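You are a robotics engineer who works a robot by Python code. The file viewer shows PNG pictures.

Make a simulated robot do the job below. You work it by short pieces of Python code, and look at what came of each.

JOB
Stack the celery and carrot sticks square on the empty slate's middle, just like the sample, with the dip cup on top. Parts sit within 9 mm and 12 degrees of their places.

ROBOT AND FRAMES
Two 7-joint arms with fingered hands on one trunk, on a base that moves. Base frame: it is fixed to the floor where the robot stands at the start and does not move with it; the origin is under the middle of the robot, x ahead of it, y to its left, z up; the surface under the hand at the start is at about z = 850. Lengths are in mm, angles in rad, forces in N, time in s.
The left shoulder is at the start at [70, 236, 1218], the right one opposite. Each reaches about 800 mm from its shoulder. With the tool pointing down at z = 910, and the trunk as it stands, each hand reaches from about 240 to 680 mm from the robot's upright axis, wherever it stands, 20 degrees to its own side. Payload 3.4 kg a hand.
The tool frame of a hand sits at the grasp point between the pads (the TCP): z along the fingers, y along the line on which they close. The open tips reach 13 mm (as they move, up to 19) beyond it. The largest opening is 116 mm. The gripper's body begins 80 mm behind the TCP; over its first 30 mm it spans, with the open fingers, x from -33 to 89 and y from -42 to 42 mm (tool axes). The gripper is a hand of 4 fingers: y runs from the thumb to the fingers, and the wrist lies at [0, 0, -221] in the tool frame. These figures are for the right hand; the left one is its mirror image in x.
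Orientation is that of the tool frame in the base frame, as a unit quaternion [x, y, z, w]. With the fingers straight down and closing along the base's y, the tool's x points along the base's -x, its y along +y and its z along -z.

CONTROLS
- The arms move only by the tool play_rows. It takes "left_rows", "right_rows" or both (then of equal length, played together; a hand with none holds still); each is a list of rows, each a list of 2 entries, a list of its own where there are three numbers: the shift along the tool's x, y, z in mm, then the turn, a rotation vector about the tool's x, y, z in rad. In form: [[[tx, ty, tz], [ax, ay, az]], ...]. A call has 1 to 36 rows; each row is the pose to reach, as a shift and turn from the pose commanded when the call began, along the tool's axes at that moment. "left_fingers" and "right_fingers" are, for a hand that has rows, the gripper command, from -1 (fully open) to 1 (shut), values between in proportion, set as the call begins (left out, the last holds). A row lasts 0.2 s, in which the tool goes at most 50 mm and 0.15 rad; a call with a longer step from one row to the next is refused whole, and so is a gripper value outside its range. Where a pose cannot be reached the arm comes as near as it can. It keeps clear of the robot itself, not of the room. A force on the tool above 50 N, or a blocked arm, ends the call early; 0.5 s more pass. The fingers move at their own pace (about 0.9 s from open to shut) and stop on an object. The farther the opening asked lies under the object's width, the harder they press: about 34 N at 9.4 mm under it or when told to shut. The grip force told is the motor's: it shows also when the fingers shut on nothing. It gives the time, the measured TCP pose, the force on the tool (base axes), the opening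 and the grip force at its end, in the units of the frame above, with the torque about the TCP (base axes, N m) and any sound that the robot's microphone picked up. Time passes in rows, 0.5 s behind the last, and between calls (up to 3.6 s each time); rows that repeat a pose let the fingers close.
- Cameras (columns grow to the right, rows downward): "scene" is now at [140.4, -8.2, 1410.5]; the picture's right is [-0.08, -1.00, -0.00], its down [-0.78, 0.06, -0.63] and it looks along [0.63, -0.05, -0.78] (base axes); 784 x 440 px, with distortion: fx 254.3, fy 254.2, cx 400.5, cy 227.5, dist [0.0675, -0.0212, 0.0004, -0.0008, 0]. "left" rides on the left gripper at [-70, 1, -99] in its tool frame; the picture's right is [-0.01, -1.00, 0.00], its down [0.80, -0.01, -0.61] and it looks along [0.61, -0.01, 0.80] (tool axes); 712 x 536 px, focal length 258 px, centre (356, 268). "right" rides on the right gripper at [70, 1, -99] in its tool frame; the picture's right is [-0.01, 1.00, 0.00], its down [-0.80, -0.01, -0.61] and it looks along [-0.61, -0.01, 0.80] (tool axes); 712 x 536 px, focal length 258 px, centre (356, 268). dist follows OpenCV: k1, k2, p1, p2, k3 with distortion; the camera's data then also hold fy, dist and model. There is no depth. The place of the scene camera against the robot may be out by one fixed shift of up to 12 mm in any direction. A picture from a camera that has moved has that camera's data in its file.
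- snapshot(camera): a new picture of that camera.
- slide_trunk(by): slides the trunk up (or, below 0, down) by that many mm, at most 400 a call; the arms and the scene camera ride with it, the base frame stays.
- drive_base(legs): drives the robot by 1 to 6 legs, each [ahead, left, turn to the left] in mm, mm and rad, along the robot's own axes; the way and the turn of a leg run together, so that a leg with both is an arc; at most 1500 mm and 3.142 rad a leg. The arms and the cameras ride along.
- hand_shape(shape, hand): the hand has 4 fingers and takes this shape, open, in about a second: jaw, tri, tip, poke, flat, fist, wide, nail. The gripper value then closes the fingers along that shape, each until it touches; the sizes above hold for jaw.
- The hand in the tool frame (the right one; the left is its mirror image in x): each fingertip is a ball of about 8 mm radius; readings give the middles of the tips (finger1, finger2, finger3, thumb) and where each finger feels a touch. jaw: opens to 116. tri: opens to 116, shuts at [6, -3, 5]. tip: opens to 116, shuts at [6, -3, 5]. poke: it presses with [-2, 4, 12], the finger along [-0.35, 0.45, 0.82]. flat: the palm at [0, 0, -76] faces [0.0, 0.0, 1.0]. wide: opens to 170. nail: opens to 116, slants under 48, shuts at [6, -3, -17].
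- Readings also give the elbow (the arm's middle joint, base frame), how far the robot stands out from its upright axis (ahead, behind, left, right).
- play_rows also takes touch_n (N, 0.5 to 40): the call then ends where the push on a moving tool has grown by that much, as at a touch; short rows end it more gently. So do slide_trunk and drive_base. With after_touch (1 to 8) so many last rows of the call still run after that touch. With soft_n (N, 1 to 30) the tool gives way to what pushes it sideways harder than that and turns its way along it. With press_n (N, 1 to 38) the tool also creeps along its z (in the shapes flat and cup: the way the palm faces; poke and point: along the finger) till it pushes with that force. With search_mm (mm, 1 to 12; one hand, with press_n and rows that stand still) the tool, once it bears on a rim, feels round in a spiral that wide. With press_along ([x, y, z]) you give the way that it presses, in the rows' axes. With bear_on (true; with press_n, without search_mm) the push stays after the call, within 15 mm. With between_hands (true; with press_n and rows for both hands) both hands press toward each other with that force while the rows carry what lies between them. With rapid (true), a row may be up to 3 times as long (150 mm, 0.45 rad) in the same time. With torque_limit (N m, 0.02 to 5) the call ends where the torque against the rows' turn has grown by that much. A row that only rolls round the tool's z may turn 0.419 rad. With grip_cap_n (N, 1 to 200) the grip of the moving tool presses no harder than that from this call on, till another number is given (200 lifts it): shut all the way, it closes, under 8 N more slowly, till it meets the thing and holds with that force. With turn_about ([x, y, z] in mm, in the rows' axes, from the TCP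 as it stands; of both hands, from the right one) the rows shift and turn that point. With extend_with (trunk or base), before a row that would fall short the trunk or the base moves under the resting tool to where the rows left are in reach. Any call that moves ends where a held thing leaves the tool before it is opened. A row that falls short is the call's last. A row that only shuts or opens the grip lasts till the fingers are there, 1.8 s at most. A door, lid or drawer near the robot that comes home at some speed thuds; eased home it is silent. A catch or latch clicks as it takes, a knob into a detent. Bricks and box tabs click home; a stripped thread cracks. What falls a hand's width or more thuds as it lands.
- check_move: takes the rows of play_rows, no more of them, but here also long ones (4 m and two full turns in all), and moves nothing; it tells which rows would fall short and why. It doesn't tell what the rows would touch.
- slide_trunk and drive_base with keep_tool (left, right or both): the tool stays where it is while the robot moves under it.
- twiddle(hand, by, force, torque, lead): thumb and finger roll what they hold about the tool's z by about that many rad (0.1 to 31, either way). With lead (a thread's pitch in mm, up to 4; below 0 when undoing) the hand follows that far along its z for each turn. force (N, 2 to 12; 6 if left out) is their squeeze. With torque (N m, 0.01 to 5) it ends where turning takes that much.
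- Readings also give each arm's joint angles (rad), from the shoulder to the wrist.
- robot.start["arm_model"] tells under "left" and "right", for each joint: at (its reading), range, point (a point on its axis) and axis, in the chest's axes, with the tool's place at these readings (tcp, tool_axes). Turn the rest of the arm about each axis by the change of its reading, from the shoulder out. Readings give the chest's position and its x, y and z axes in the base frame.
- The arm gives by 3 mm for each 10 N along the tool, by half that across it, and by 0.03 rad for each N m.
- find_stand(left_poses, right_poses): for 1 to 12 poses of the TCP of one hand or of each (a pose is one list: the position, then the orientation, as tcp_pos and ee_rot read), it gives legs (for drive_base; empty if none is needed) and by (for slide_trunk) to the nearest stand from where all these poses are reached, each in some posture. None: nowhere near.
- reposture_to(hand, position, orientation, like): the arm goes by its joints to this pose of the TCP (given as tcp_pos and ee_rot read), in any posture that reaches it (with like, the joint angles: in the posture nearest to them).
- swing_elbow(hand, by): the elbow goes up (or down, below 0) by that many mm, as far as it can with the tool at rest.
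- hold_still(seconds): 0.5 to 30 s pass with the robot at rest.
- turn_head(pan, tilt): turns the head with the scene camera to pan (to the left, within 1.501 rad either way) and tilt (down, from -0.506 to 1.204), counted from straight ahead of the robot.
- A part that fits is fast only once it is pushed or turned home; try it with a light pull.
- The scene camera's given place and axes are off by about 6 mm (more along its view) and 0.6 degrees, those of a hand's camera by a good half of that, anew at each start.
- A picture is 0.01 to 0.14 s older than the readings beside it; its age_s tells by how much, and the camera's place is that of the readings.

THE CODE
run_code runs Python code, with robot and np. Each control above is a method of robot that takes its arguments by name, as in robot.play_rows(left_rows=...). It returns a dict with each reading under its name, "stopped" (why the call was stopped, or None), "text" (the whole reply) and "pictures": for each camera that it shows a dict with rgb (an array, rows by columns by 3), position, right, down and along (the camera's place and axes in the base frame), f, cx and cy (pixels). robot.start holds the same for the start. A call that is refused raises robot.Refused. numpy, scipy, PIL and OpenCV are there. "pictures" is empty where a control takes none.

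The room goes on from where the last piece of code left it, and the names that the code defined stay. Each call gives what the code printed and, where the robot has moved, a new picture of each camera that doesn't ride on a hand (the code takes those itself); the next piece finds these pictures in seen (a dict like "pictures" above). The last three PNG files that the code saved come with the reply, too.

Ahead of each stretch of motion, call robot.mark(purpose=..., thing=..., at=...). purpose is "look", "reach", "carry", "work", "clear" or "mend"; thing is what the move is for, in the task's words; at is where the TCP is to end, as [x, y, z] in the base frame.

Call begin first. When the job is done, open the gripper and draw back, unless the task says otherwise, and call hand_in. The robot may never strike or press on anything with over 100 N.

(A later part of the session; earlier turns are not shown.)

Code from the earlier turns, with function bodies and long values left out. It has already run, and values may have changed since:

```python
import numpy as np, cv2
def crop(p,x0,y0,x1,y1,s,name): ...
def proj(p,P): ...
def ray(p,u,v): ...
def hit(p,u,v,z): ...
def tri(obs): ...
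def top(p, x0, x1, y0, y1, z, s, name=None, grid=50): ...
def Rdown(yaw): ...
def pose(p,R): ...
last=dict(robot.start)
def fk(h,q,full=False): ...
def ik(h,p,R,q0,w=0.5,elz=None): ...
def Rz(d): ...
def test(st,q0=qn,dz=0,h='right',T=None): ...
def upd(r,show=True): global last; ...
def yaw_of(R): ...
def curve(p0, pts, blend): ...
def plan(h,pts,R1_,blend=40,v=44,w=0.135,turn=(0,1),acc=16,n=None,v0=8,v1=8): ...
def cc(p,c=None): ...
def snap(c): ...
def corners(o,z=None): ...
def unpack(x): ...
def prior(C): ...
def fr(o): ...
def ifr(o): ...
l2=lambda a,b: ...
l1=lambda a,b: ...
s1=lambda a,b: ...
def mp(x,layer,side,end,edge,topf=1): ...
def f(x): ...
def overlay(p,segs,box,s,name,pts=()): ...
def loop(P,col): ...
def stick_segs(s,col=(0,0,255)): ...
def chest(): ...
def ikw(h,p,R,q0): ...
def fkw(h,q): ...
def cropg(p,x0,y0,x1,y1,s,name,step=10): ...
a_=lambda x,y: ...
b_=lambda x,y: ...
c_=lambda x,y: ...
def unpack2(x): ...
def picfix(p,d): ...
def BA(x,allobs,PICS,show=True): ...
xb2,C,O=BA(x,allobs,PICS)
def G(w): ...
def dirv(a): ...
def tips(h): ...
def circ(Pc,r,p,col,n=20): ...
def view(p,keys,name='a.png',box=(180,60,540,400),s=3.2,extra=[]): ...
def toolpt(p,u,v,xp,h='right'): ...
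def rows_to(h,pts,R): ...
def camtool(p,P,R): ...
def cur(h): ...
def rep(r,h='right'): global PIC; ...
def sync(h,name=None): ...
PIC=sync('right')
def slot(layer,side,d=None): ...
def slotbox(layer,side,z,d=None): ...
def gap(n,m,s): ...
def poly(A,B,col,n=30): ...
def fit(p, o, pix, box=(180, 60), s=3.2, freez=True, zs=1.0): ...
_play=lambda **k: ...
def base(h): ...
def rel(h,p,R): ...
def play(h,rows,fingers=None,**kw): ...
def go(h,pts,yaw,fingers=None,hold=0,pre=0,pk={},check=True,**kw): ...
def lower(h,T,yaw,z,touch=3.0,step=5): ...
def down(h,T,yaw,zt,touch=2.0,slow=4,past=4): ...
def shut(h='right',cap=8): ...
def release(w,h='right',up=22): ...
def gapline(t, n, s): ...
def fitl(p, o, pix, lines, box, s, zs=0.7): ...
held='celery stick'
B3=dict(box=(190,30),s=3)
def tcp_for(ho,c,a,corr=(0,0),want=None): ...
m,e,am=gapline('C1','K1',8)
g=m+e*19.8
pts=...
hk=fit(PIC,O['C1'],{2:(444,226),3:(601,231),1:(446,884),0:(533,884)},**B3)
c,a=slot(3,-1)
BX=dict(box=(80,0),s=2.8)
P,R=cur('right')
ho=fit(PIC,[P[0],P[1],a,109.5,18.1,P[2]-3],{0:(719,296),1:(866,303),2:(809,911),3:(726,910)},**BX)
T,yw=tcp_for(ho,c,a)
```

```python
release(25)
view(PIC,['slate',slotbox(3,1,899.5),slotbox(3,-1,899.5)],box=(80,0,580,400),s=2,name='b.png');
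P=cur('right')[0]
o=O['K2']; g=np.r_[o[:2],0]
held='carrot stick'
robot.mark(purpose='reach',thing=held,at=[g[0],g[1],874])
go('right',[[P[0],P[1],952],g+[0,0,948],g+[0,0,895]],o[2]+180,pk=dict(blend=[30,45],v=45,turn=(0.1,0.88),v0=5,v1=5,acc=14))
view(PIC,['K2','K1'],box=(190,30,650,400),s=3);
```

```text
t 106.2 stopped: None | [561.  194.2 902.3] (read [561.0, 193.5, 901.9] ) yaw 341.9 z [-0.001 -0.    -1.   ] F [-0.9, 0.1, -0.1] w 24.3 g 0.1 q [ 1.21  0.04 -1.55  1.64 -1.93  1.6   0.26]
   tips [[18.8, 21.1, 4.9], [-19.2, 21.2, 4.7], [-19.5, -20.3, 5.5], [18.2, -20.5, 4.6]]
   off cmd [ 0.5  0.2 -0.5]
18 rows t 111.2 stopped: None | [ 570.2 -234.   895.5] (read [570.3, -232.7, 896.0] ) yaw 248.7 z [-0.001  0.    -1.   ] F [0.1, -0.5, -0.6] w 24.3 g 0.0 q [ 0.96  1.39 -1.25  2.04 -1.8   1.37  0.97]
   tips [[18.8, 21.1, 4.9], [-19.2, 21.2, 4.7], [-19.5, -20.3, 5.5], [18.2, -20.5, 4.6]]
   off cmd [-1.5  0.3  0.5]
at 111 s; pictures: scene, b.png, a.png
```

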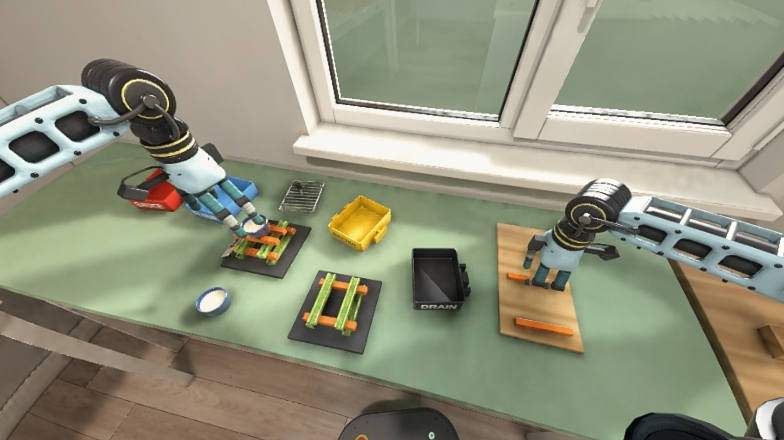

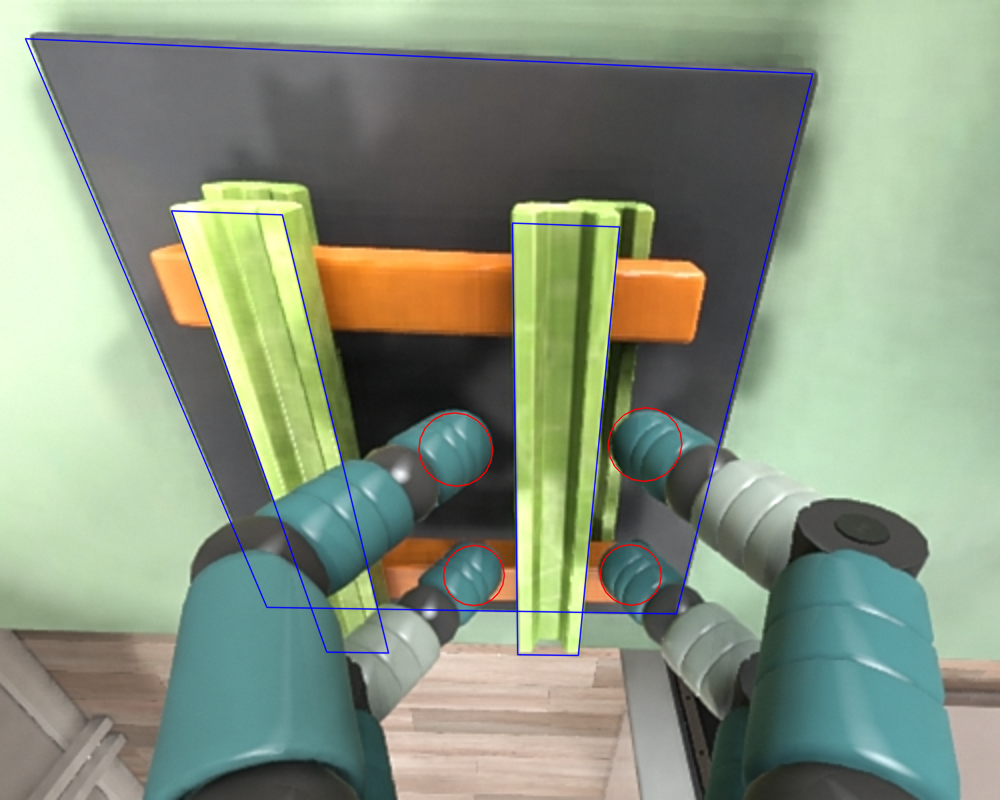

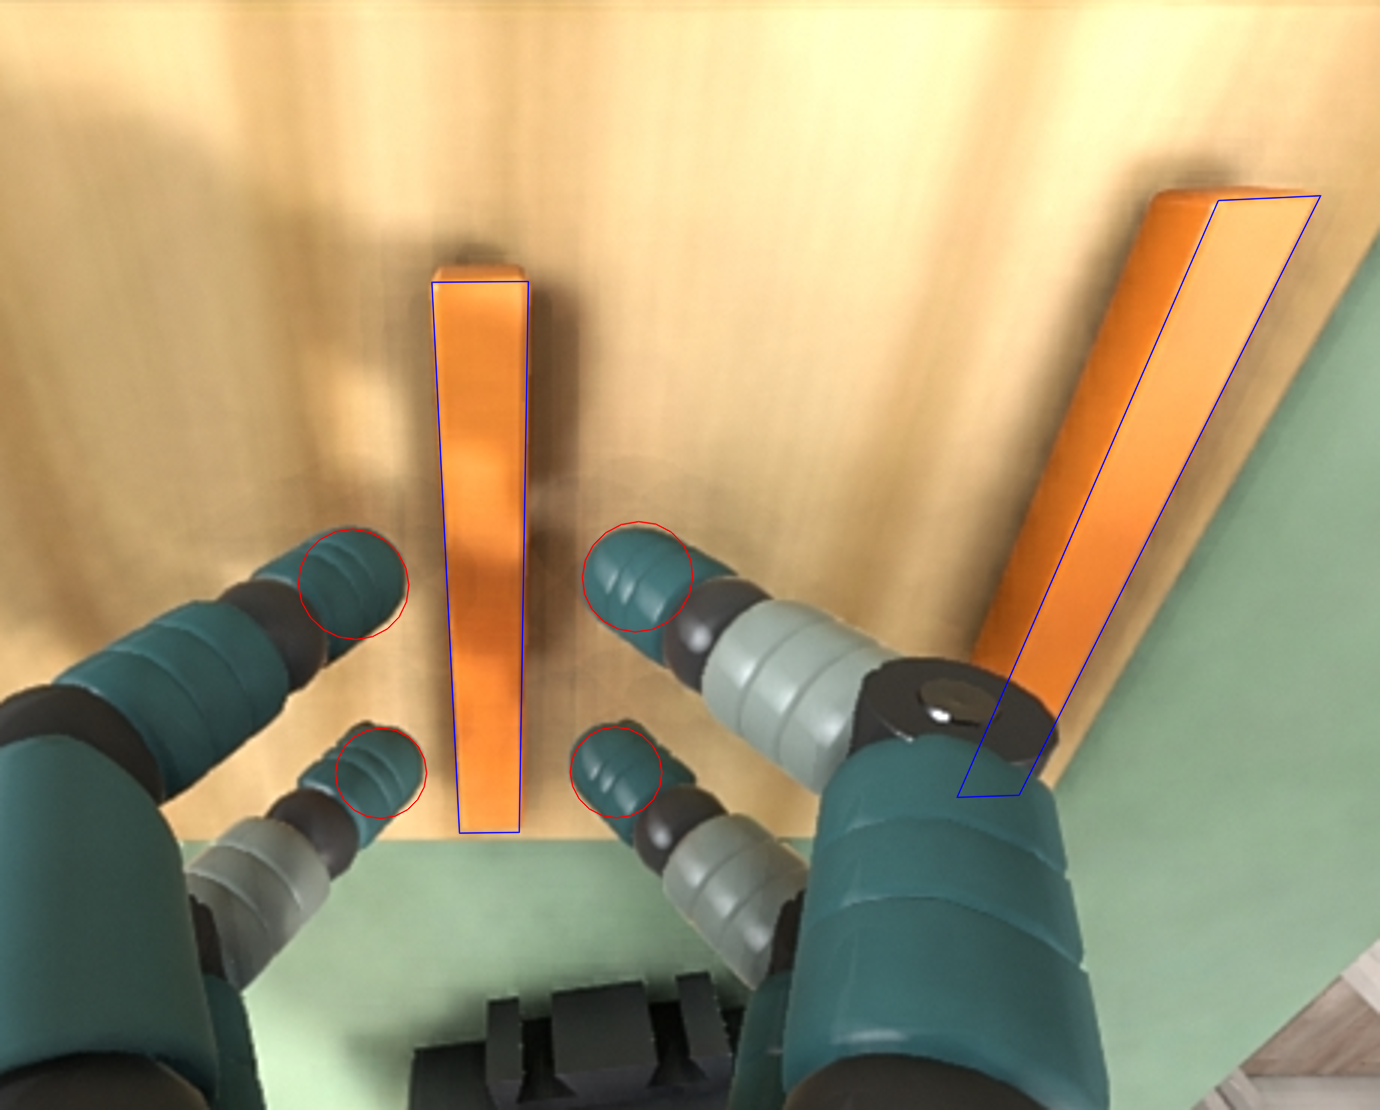

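```python
r=lower('right',g,o[2]+180,873.8)
shut(); view(PIC,['K2'],box=(190,30,650,400),s=3);
```

```text
t 112.6 stopped: None | [ 571.  -234.3  874.2] (read [570.6, -233.8, 875.0] ) yaw 248.6 z [-0.002 -0.001 -1.   ] F [0.6, 0.0, 0.2] w 24.3 g 0.1 q [ 0.92  1.36 -1.27  2.01 -1.84  1.32  0.96]
   tips [[18.8, 21.1, 4.9], [-19.2, 21.2, 4.7], [-19.5, -20.3, 5.5], [18.2, -20.5, 4.6]]
   off cmd [-0.7  0.   0.4]
t 114.0 stopped: None | [ 571.8 -233.9  874. ] (read [572.5, -233.1, 873.5] ) yaw 248.6 z [-0.  0. -1.] F [0.0, -0.4, 0.2] w 9.4 g 8.3 q [ 0.92  1.36 -1.27  2.01 -1.84  1.32  0.96]
   tips [[19.2, 14.2, 4.5], [-19.0, 12.8, 4.9], [-18.9, -12.1, 4.0], [19.3, -11.6, 4.6]]
    ['right_touch: [[19.1, 7.5, 4.7], [-18.2, 6.8, 5.5], [-18.1, -6.5, 3.8], [19.9, -6.2, 4.0]]']
   off cmd [0.4 0.4 0. ]
at 114 s; pictures: scene, a.png
```

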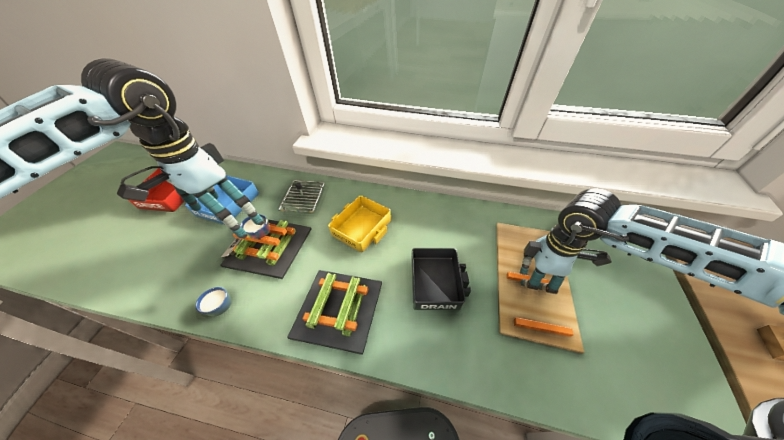

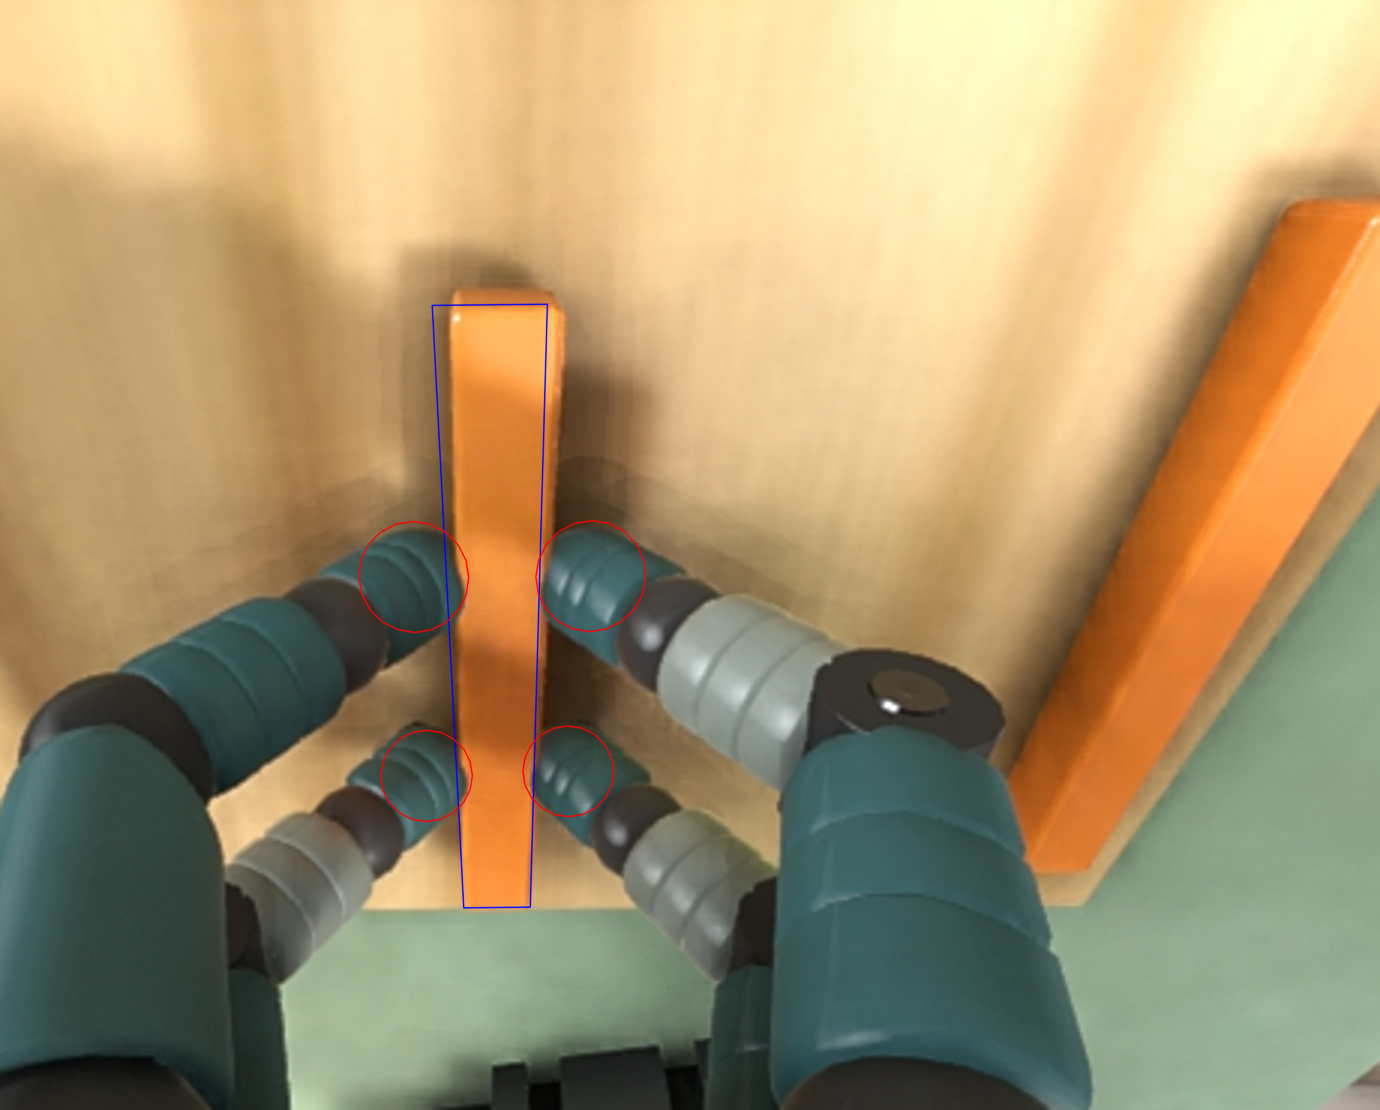

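```python
hk=fit(PIC,O['K2'],{2:(451,311),3:(562,309),1:(463,910),0:(532,909)},**B3)
P=cur('right')[0]
c,a=slot(4,1,17); T,yw=tcp_for(hk,c,a,want=250); print(T,yw)
robot.mark(purpose='carry',thing=held,at=[T[0],T[1],917])
go('right',[[P[0],P[1],968],[T[0],T[1],968],[T[0],T[1],935]],yw,pk=dict(blend=[65,29],v=45,turn=(0.1,0.9),v0=5,v1=5,acc=14))
view(PIC,['slate',slotbox(3,1,899.5),slotbox(3,-1,899.5),slotbox(2,1,885.5),slotbox(2,-1,885.5)],box=(130,0,630,400),s=2.8);
```

```text
fit [ 570.944 -233.36    67.674  109.539   13.502  870.469] shift [-0.766  0.915 -0.948  0.001] res [-0.6 -0.5  0.6  0.5  0.5 -0.2 -0.4  0.1  0. ]
[592.929 211.073   0.   ] 250.6360296011252
15 rows t 118.3 stopped: None | [591.7 210.3 934.5] (read [591.5, 212.2, 934.6] ) yaw 250.4 z [ 0.006  0.003 -1.   ] F [0.2, 0.2, -0.7] w 8.4 g 8.2 q [ 1.22 -0.04 -1.43  1.5  -1.95  1.68  1.76]
   tips [[18.4, 13.8, 3.4], [-19.5, 12.4, 5.0], [-18.9, -12.1, 4.0], [18.4, -10.4, 4.8]]
    ['right_touch: [[19.7, 7.4, 4.1], [-17.7, 6.7, 4.4], [-19.5, -6.9, 4.4], [19.2, -5.8, 5.5]]']
   off cmd [-1.2 -0.7 -0.5]
at 118 s; pictures: scene, a.png
```

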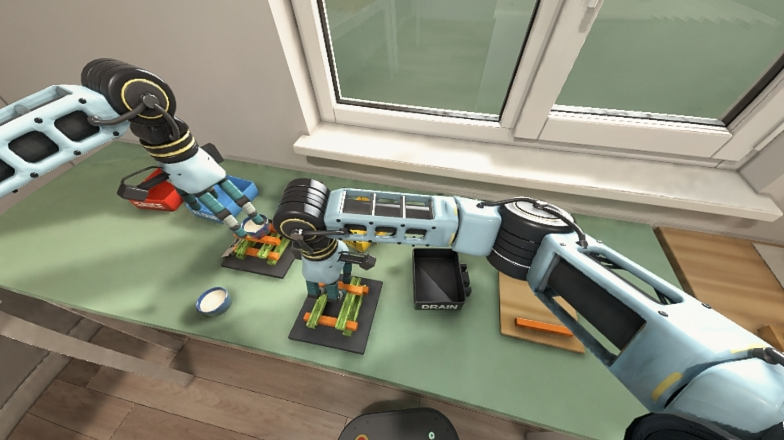

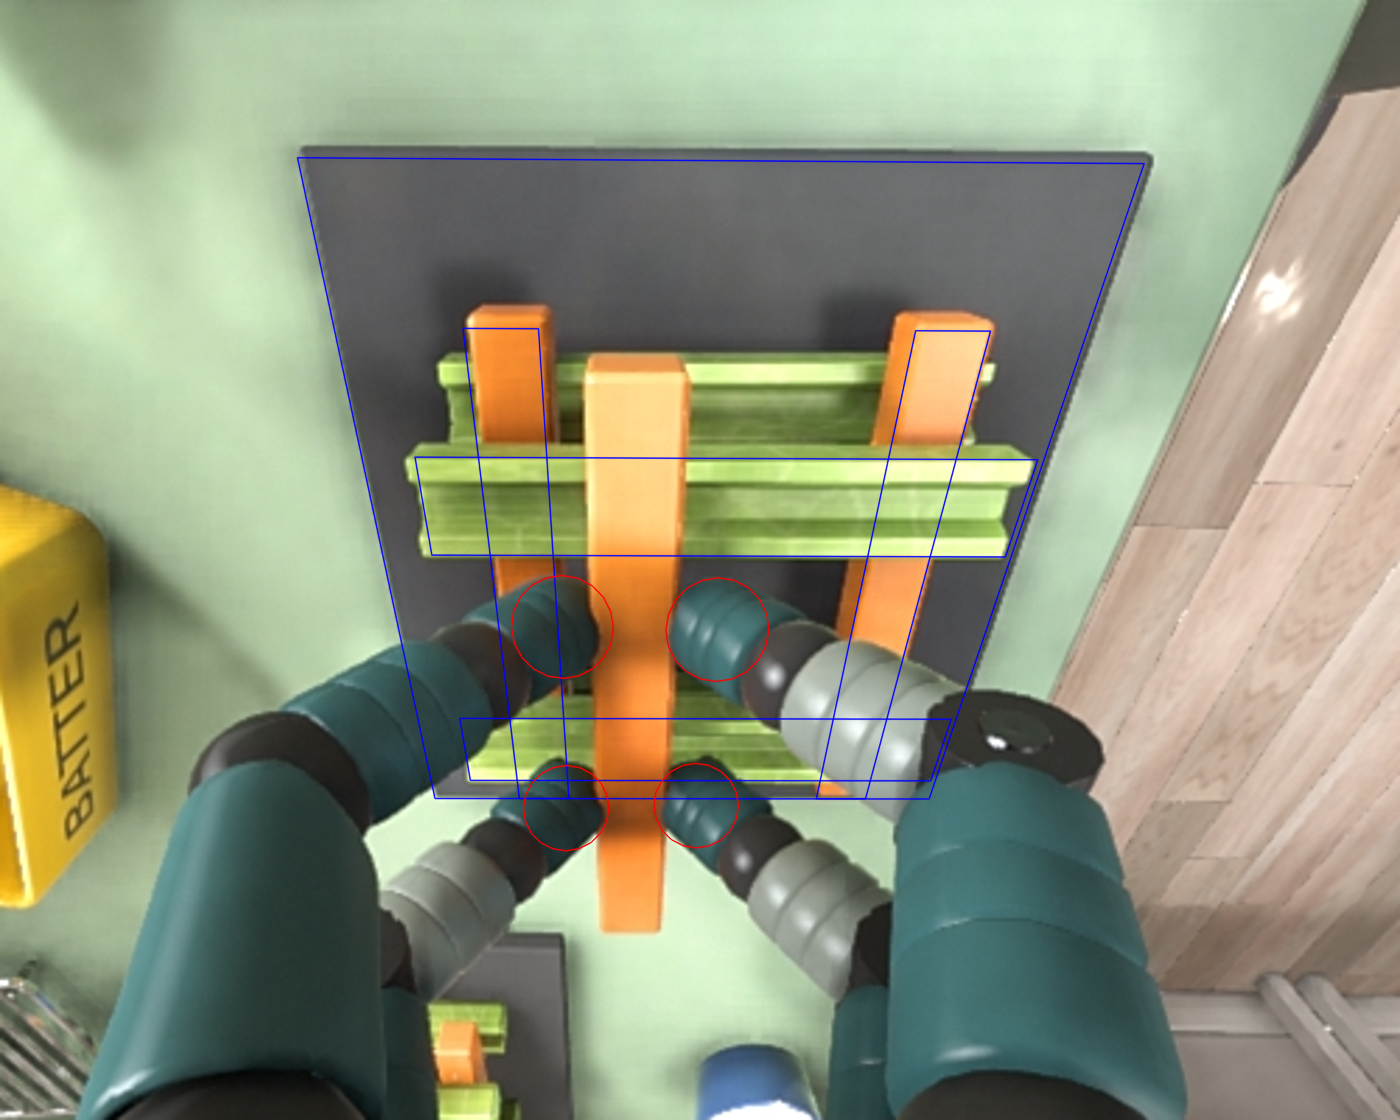

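```python
BX=dict(box=(130,0),s=2.8)
P,R=cur('right')
ho=fit(PIC,[P[0],P[1],a,109.5,13.5,P[2]-3.5],{0:(584,374),1:(690,376),2:(661,932),3:(601,932)},**BX)
sl=fit(PIC,O['slate'],{1:(301,151),2:(1152,158)},freez=False,**BX)
T,yw=tcp_for(ho,c,a,corr=(sl[:2]-O['slate'][:2])*0.4); print(T,yw)
r=down('right',T,yw,915.5)
view(PIC,['slate',slotbox(3,1,899.5),slotbox(3,-1,899.5),slotbox(4,1,913,17)],box=(130,0,630,400),s=2.8);
```

```text
fit [591.321 210.836 249.499 109.5    13.5   930.888] shift [-0.426  0.507 -0.198 -0.075] res [-0.2  0.2  0.2 -0.2  0.3 -0.  -0.4 -0.1 -0. ]
fit [574.922 216.949 -20.359 157.994 157.994 858.225] shift [-1.193 -0.534 -0.056  0.   ] res [ 0.2 -0.  -0.2 -0.1  0. ]
[592.01  210.865   0.   ] 250.57707075015472
t 120.5 stopped: stopped in row 9 (right hand): the force on the tool changed by as much as was asked; the commanded pose now lies on the row's line, as far along as the tool got | [592.5 210.2 917.1] (read [592.5, 212.0, 917.2] ) yaw 250.6 z [-0.006  0.001 -1.   ] F [-1.0, -0.1, 0.0] w 8.1 g 8.3 q [ 1.19 -0.04 -1.46  1.47 -1.96  1.65  1.74]
   tips [[18.4, 13.8, 3.4], [-19.5, 12.4, 5.0], [-18.9, -12.1, 4.0], [18.8, -11.6, 5.2]]
    ['right_touch: [[18.2, 7.0, 4.2], [-17.6, 6.7, 5.4], [-19.8, -7.2, 3.4], [18.8, -6.3, 5.4]]']
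at 120 s; pictures: scene, a.png
```

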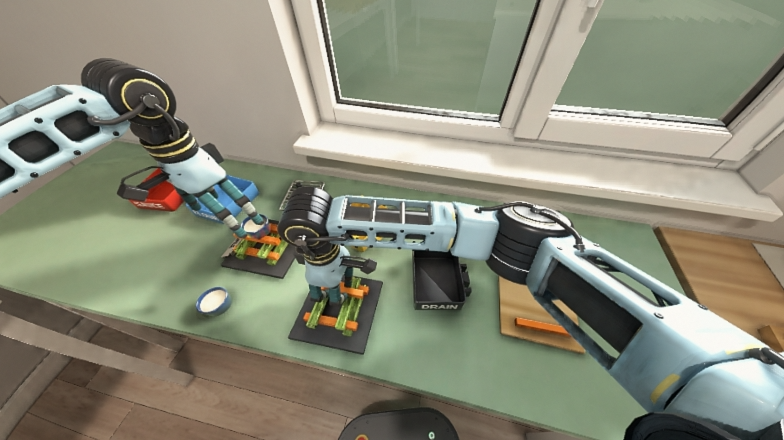

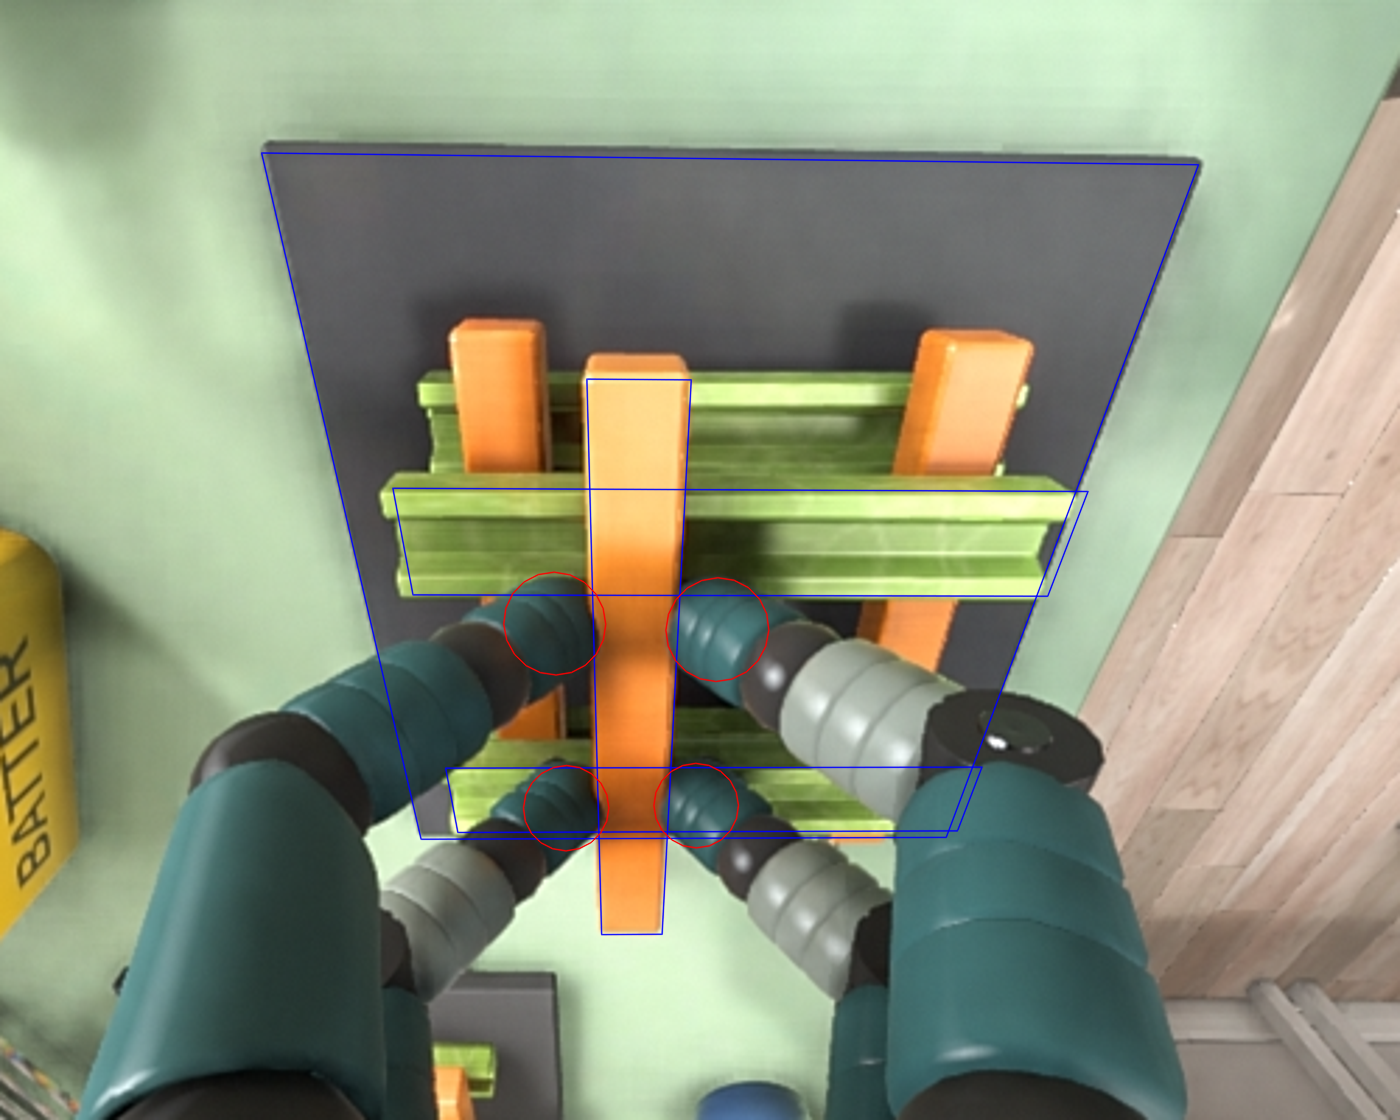

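```python
release(21)
view(PIC,['slate',slotbox(3,1,899.5),slotbox(3,-1,899.5),slotbox(4,1,913,17)],box=(130,0,630,400),s=2,name='b.png');
P=cur('right')[0]
o=O['K1']; g=np.r_[o[:2],0]
robot.mark(purpose='reach',thing=held,at=[g[0],g[1],874])
go('right',[[P[0],P[1],962],g+[0,0,950],g+[0,0,895]],o[2]+180,pk=dict(blend=[27,46],v=45,turn=(0.1,0.88),v0=5,v1=5,acc=14))
view(PIC,['K1'],box=(190,30,650,400),s=3);
```

```text
t 121.5 stopped: None | [592.4 210.4 916.9] (read [592.1, 210.5, 916.6] ) yaw 250.7 z [-0.004  0.003 -1.   ] F [-0.8, -0.1, 0.8] w 20.5 g 0.1 q [ 1.19 -0.04 -1.46  1.47 -1.96  1.65  1.74]
   tips [[19.5, 18.9, 3.2], [-19.8, 18.2, 5.5], [-18.8, -17.8, 6.1], [18.6, -19.1, 4.6]]
   off cmd [-0.1  0.2 -0.1]
14 rows t 125.5 stopped: None | [ 467.2 -202.9  896.1] (read [468.2, -202.2, 897.1] ) yaw 250.8 z [-0.001 -0.002 -1.   ] F [-0.1, 0.6, -0.2] w 19.5 g 0.1 q [ 0.94  1.66 -1.4   2.45 -1.91  1.24  1.12]
   tips [[19.5, 18.9, 3.2], [-19.8, 18.2, 5.5], [-19.0, -19.1, 5.7], [18.8, -18.3, 4.5]]
   off cmd [-0.8  0.7  1.1]
at 125 s; pictures: scene, b.png, a.png
```

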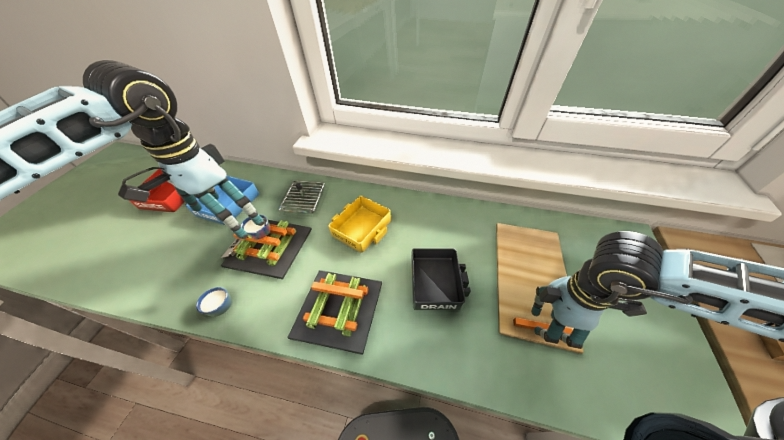

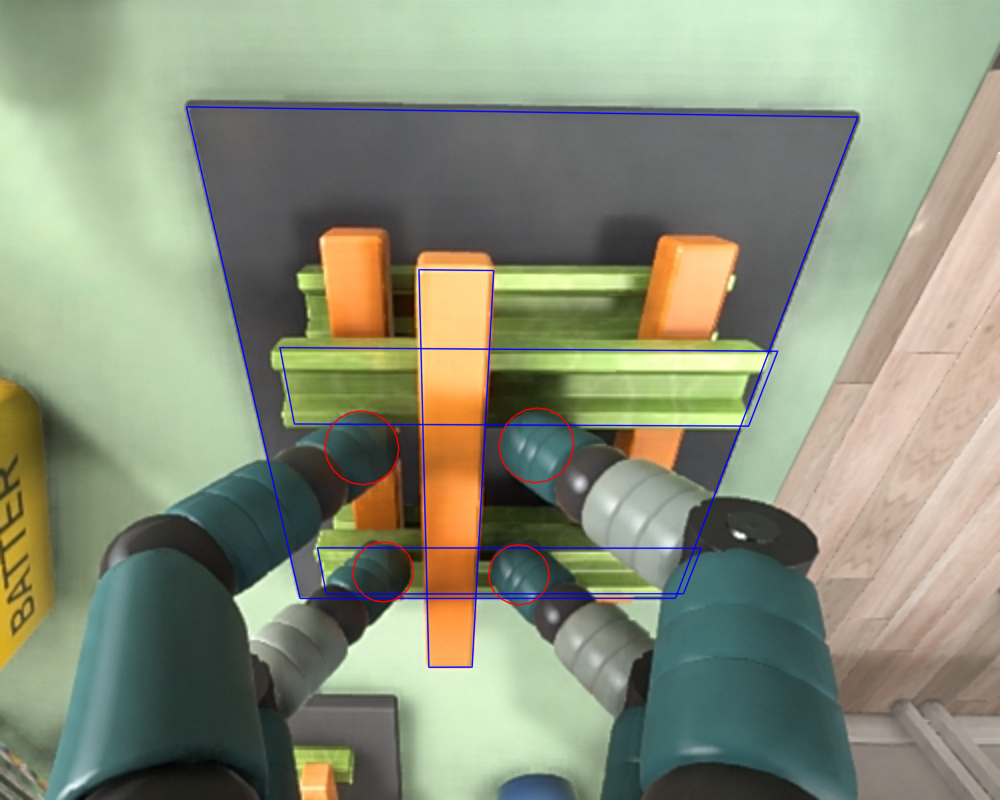

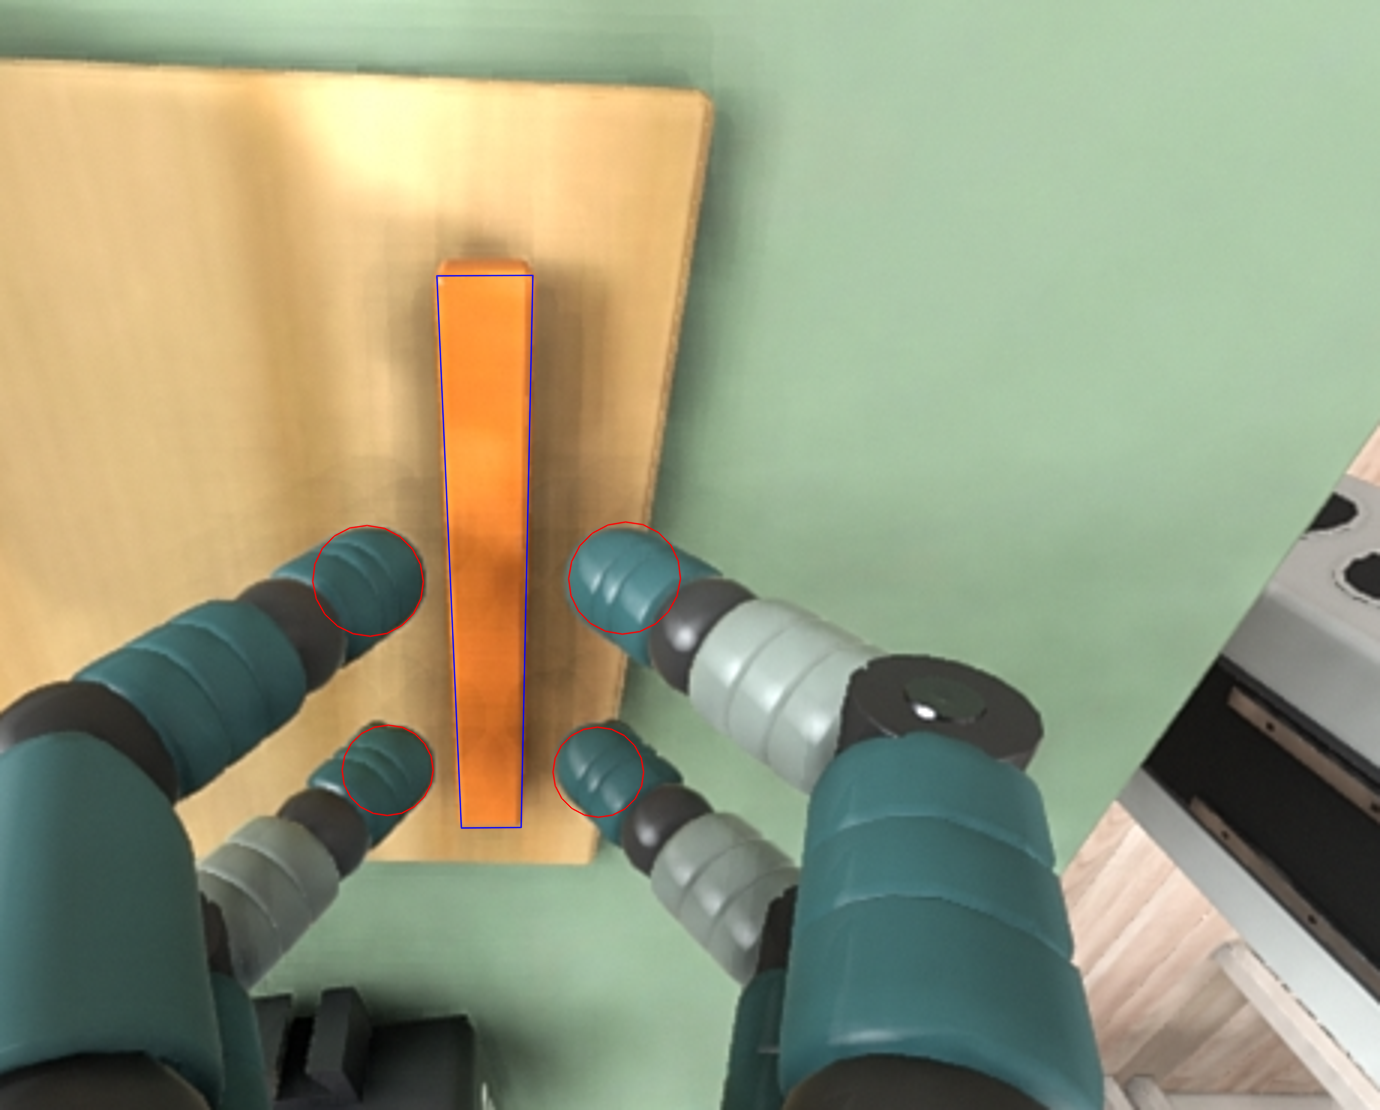

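```python
r=lower('right',g+0.4*dirv(o[2]-90),o[2]+180,873.8)
shut(); view(PIC,['K1'],box=(190,30,650,400),s=3);
```

```text
t 126.9 stopped: None | [ 469.1 -203.1  875. ] (read [468.0, -202.1, 875.7] ) yaw 250.6 z [-0.001 -0.001 -1.   ] F [0.3, 0.8, 0.1] w 19.5 g 0.0 q [ 0.9   1.62 -1.43  2.4  -1.96  1.2   1.13]
   tips [[19.5, 18.9, 3.2], [-19.8, 18.2, 5.5], [-19.0, -19.1, 5.7], [18.8, -18.3, 4.5]]
   off cmd [0.7 0.6 1.2]
t 128.0 stopped: None | [ 469.2 -203.2  874.9] (read [468.1, -202.2, 875.6] ) yaw 250.6 z [-0.001 -0.002 -1.   ] F [-0.5, -0.1, 0.4] w 9.0 g 7.8 q [ 0.9   1.62 -1.43  2.4  -1.96  1.2   1.13]
   tips [[19.0, 13.7, 3.5], [-19.6, 12.4, 4.7], [-18.6, -12.7, 4.2], [19.2, -11.2, 4.0]]
    ['right_touch: [[19.1, 8.3, 4.1], [-18.4, 6.1, 3.9], [-20.0, -6.6, 3.9], [17.9, -6.1, 4.6]]']
   off cmd [0.5 0.2 0.6]
at 128 s; pictures: scene, a.png
```

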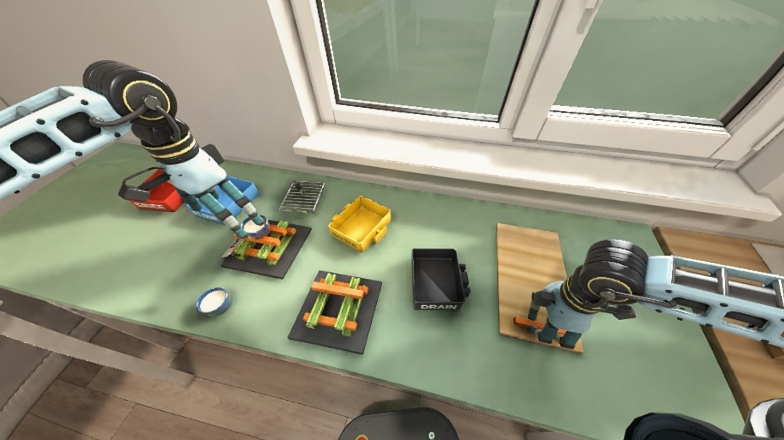

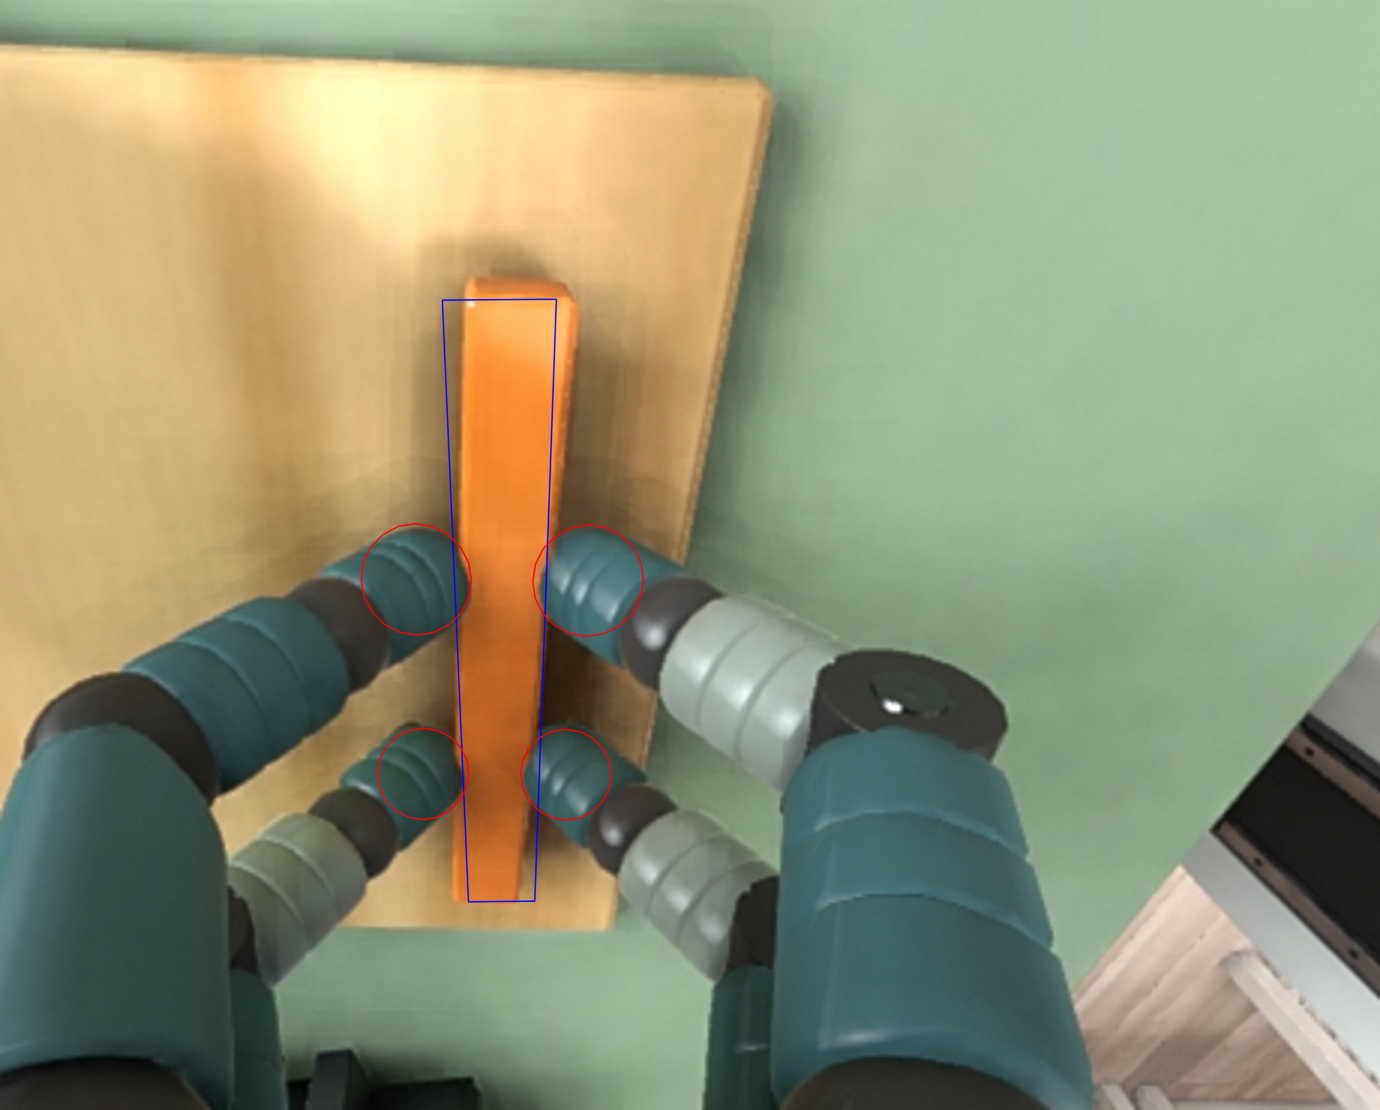

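```python
hk=fit(PIC,O['K1'],{2:(463,300),3:(577,303),1:(453,902),0:(520,901)},**B3)
P=cur('right')[0]
c,a=slot(4,-1,18); T,yw=tcp_for(hk,c,a,want=250); print(T,yw)
robot.mark(purpose='carry',thing=held,at=[T[0],T[1],918])
go('right',[[P[0],P[1],968],[T[0],T[1],972],[T[0],T[1],940]],yw,pk=dict(blend=[65,28],v=44,turn=(0.1,0.9),v0=4,v1=5,acc=12))
view(PIC,['slate',slotbox(3,1,899.5),slotbox(3,-1,899.5),slotbox(4,1,913,17)],box=(100,0,600,400),s=2.8);
```

```text
fit [ 468.351 -203.503   67.68   109.539   13.502  869.931] shift [ 0.326  0.041 -2.873 -0.083] res [ 0.1 -0.4 -0.1  0.4  0.2 -0.4 -0.1  0.4 -0. ]
[560.06  224.031   0.   ] 252.6570996397041
Traceback (most recent call last):
  File "code58", line 6, in <module>
    go('right',[[P[0],P[1],968],[T[0],T[1],972],[T[0],T[1],940]],yw,pk=dict(blend=[65,28],v=44,turn=(0.1,0.9),v0=4,v1=5,acc=12))
    ~~^^^^^^^^^^^^^^^^^^^^^^^^^^^^^^^^^^^^^^^^^^^^^^^^^^^^^^^^^^^^^^^^^^^^^^^^^^^^^^^^^^^^^^^^^^^^^^^^^^^^^^^^^^^^^^^^^^^^^^^^^^
  File "code34", line 25, in go
    if not c.startswith('every'): raise RuntimeError(c)
                                  ^^^^^^^^^^^^^^^^^^^^^
RuntimeError: right hand would fall short: row 4, 5 (row 4: joint 4 at its end (1 is at the shoulder); short by 21.0 mm and 0.0 rad; another posture of the arm reaches the last pose; with extend_with the robot looks for a place from which the rows are in reach)
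right fingertips at the last pose, as now bent (base frame): [[543.0, 211.0, 936.0], [557.0, 246.0, 935.0], [580.0, 239.0, 936.0], [567.0, 203.0, 936.0]]
at 128 s; pictures: scene
```

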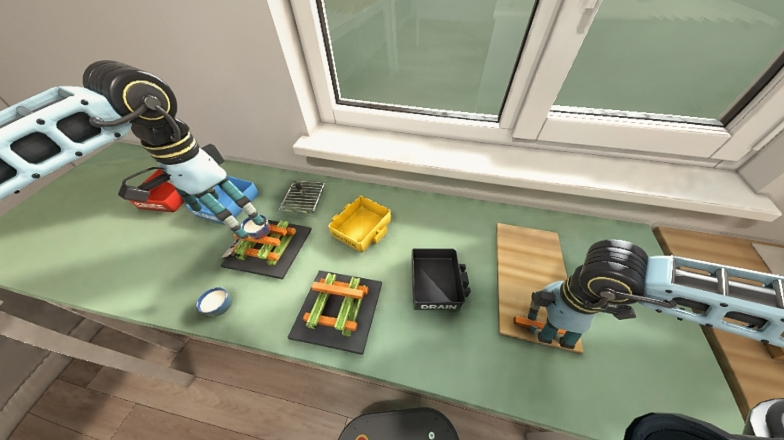

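```python
go('right',[P+[0,0,14],[P[0]+55,P[1]+25,955],[T[0],T[1],975],[T[0],T[1],940]],yw,pk=dict(blend=[7,45,28],v=44,turn=(0.1,0.9),v0=4,v1=5,acc=12))
view(PIC,['slate',slotbox(3,1,899.5),slotbox(3,-1,899.5),slotbox(4,1,913,17)],box=(100,0,600,400),s=2.8);
```

```text
15 rows t 132.3 stopped: None | [563.8 223.8 940.9] (read [564.4, 224.5, 940.6] ) yaw 252.4 z [ 0.004 -0.007 -1.   ] F [-0.3, 0.4, 0.0] w 9.4 g 8.1 q [ 1.25 -0.07 -1.48  1.56 -1.9   1.68  1.83]
   tips [[19.0, 13.7, 3.5], [-19.9, 12.2, 3.7], [-18.6, -12.7, 4.2], [19.2, -11.2, 4.0]]
    ['right_touch: [[18.5, 7.9, 4.2], [-17.8, 5.7, 3.7], [-18.6, -8.4, 3.7], [18.4, -6.9, 4.4]]']
   off cmd [ 3.7 -0.2  0.9]
at 132 s; pictures: scene, a.png
```

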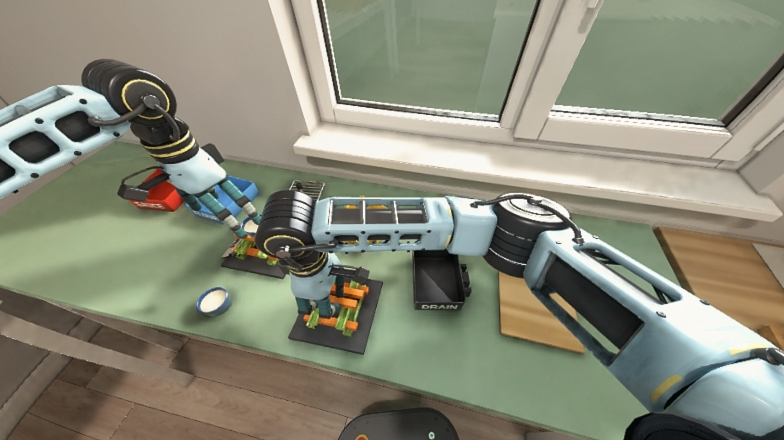

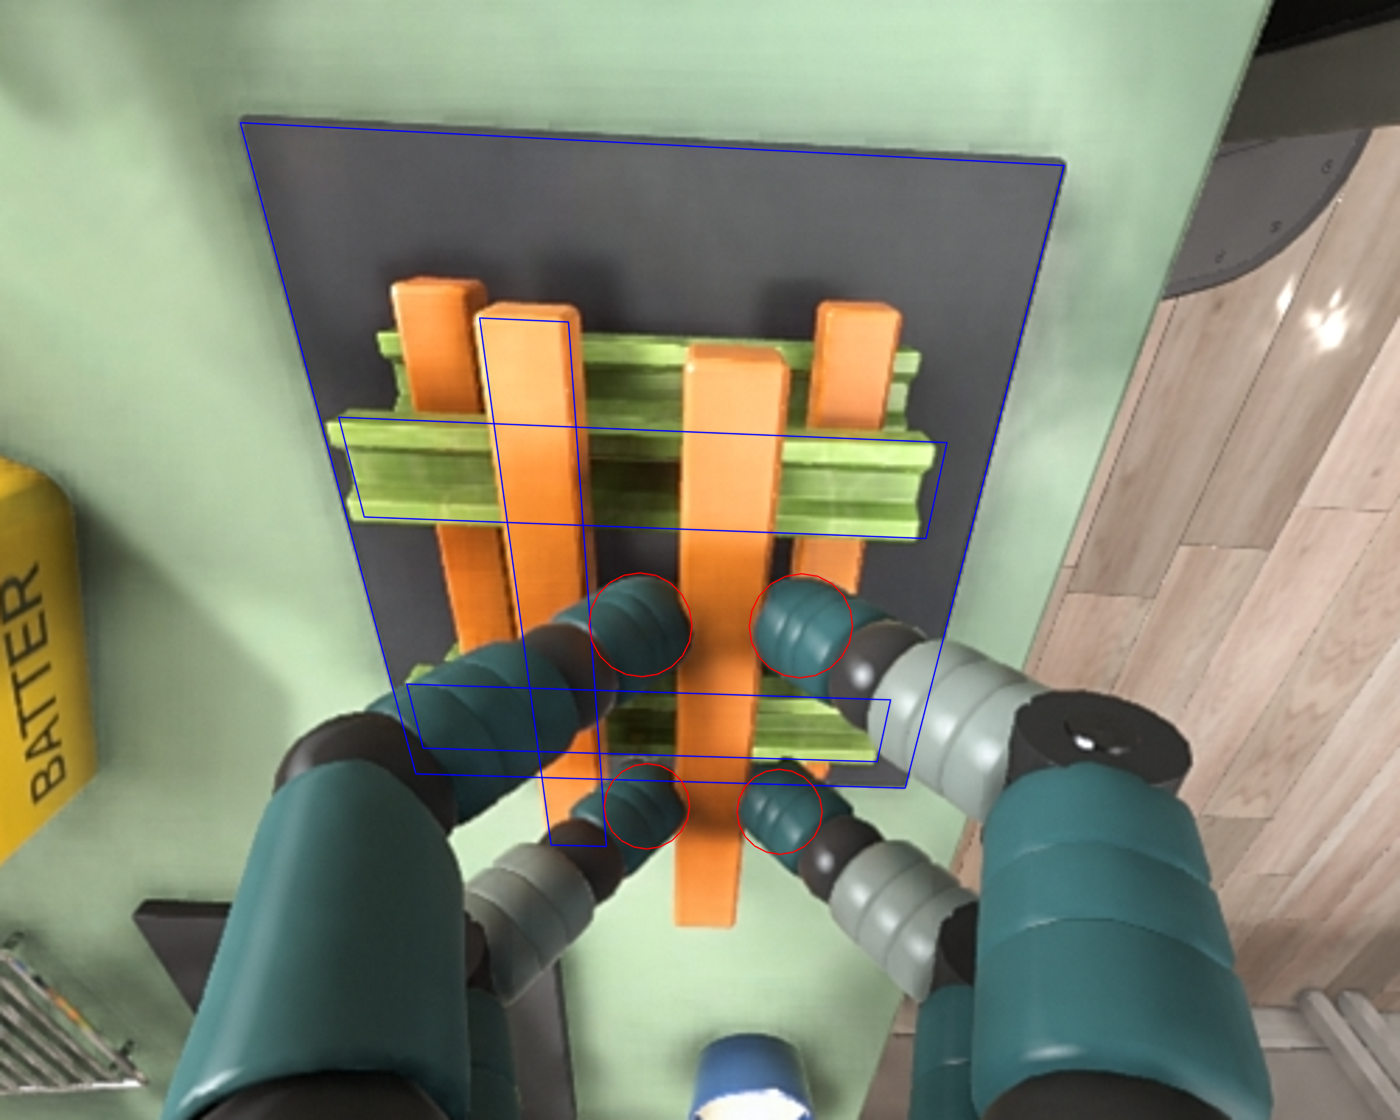

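```python
BX=dict(box=(100,0),s=2.8)
P,R=cur('right')
ho=fit(PIC,[P[0],P[1],a,109.5,13.5,P[2]-4.8],{0:(683,365),1:(789,370),2:(736,927),3:(675,926)},**BX)
c,a=slot(4,-1,18.7)
T,yw=tcp_for(ho,c,a); print(T,yw)
r=down('right',T,yw,916.5)
view(PIC,['slate',slotbox(3,1,899.5),slotbox(3,-1,899.5),slotbox(4,1,913,17),slotbox(4,-1,913,17)],box=(100,0,600,400),s=2.8);
```

```text
fit [563.213 223.664 249.397 109.5    13.5   935.792] shift [-0.574 -0.121 -0.3   -0.266] res [ 0.1 -0.1 -0.1  0.   0.1  0.2 -0.1 -0.1 -0.1]
[559.15  224.095   0.   ] 252.6638249767993
t 134.7 stopped: stopped in row 9 (right hand): the force on the tool changed by as much as was asked; the commanded pose now lies on the row's line, as far along as the tool got | [560.9 224.9 917.9] (read [560.8, 226.2, 917.4] ) yaw 252.8 z [-0.007  0.003 -1.   ] F [-0.2, -0.5, 0.5] w 9.8 g 7.9 q [ 1.22 -0.06 -1.51  1.55 -1.92  1.64  1.82]
   tips [[19.6, 12.7, 4.2], [-19.9, 12.2, 3.7], [-18.6, -12.7, 4.2], [19.2, -11.2, 4.0]]
    ['right_touch: [[18.3, 8.1, 4.0], [-17.8, 5.9, 4.0], [-18.7, -7.4, 3.9], [17.8, -5.6, 3.0]]']
at 135 s; pictures: scene, a.png
```

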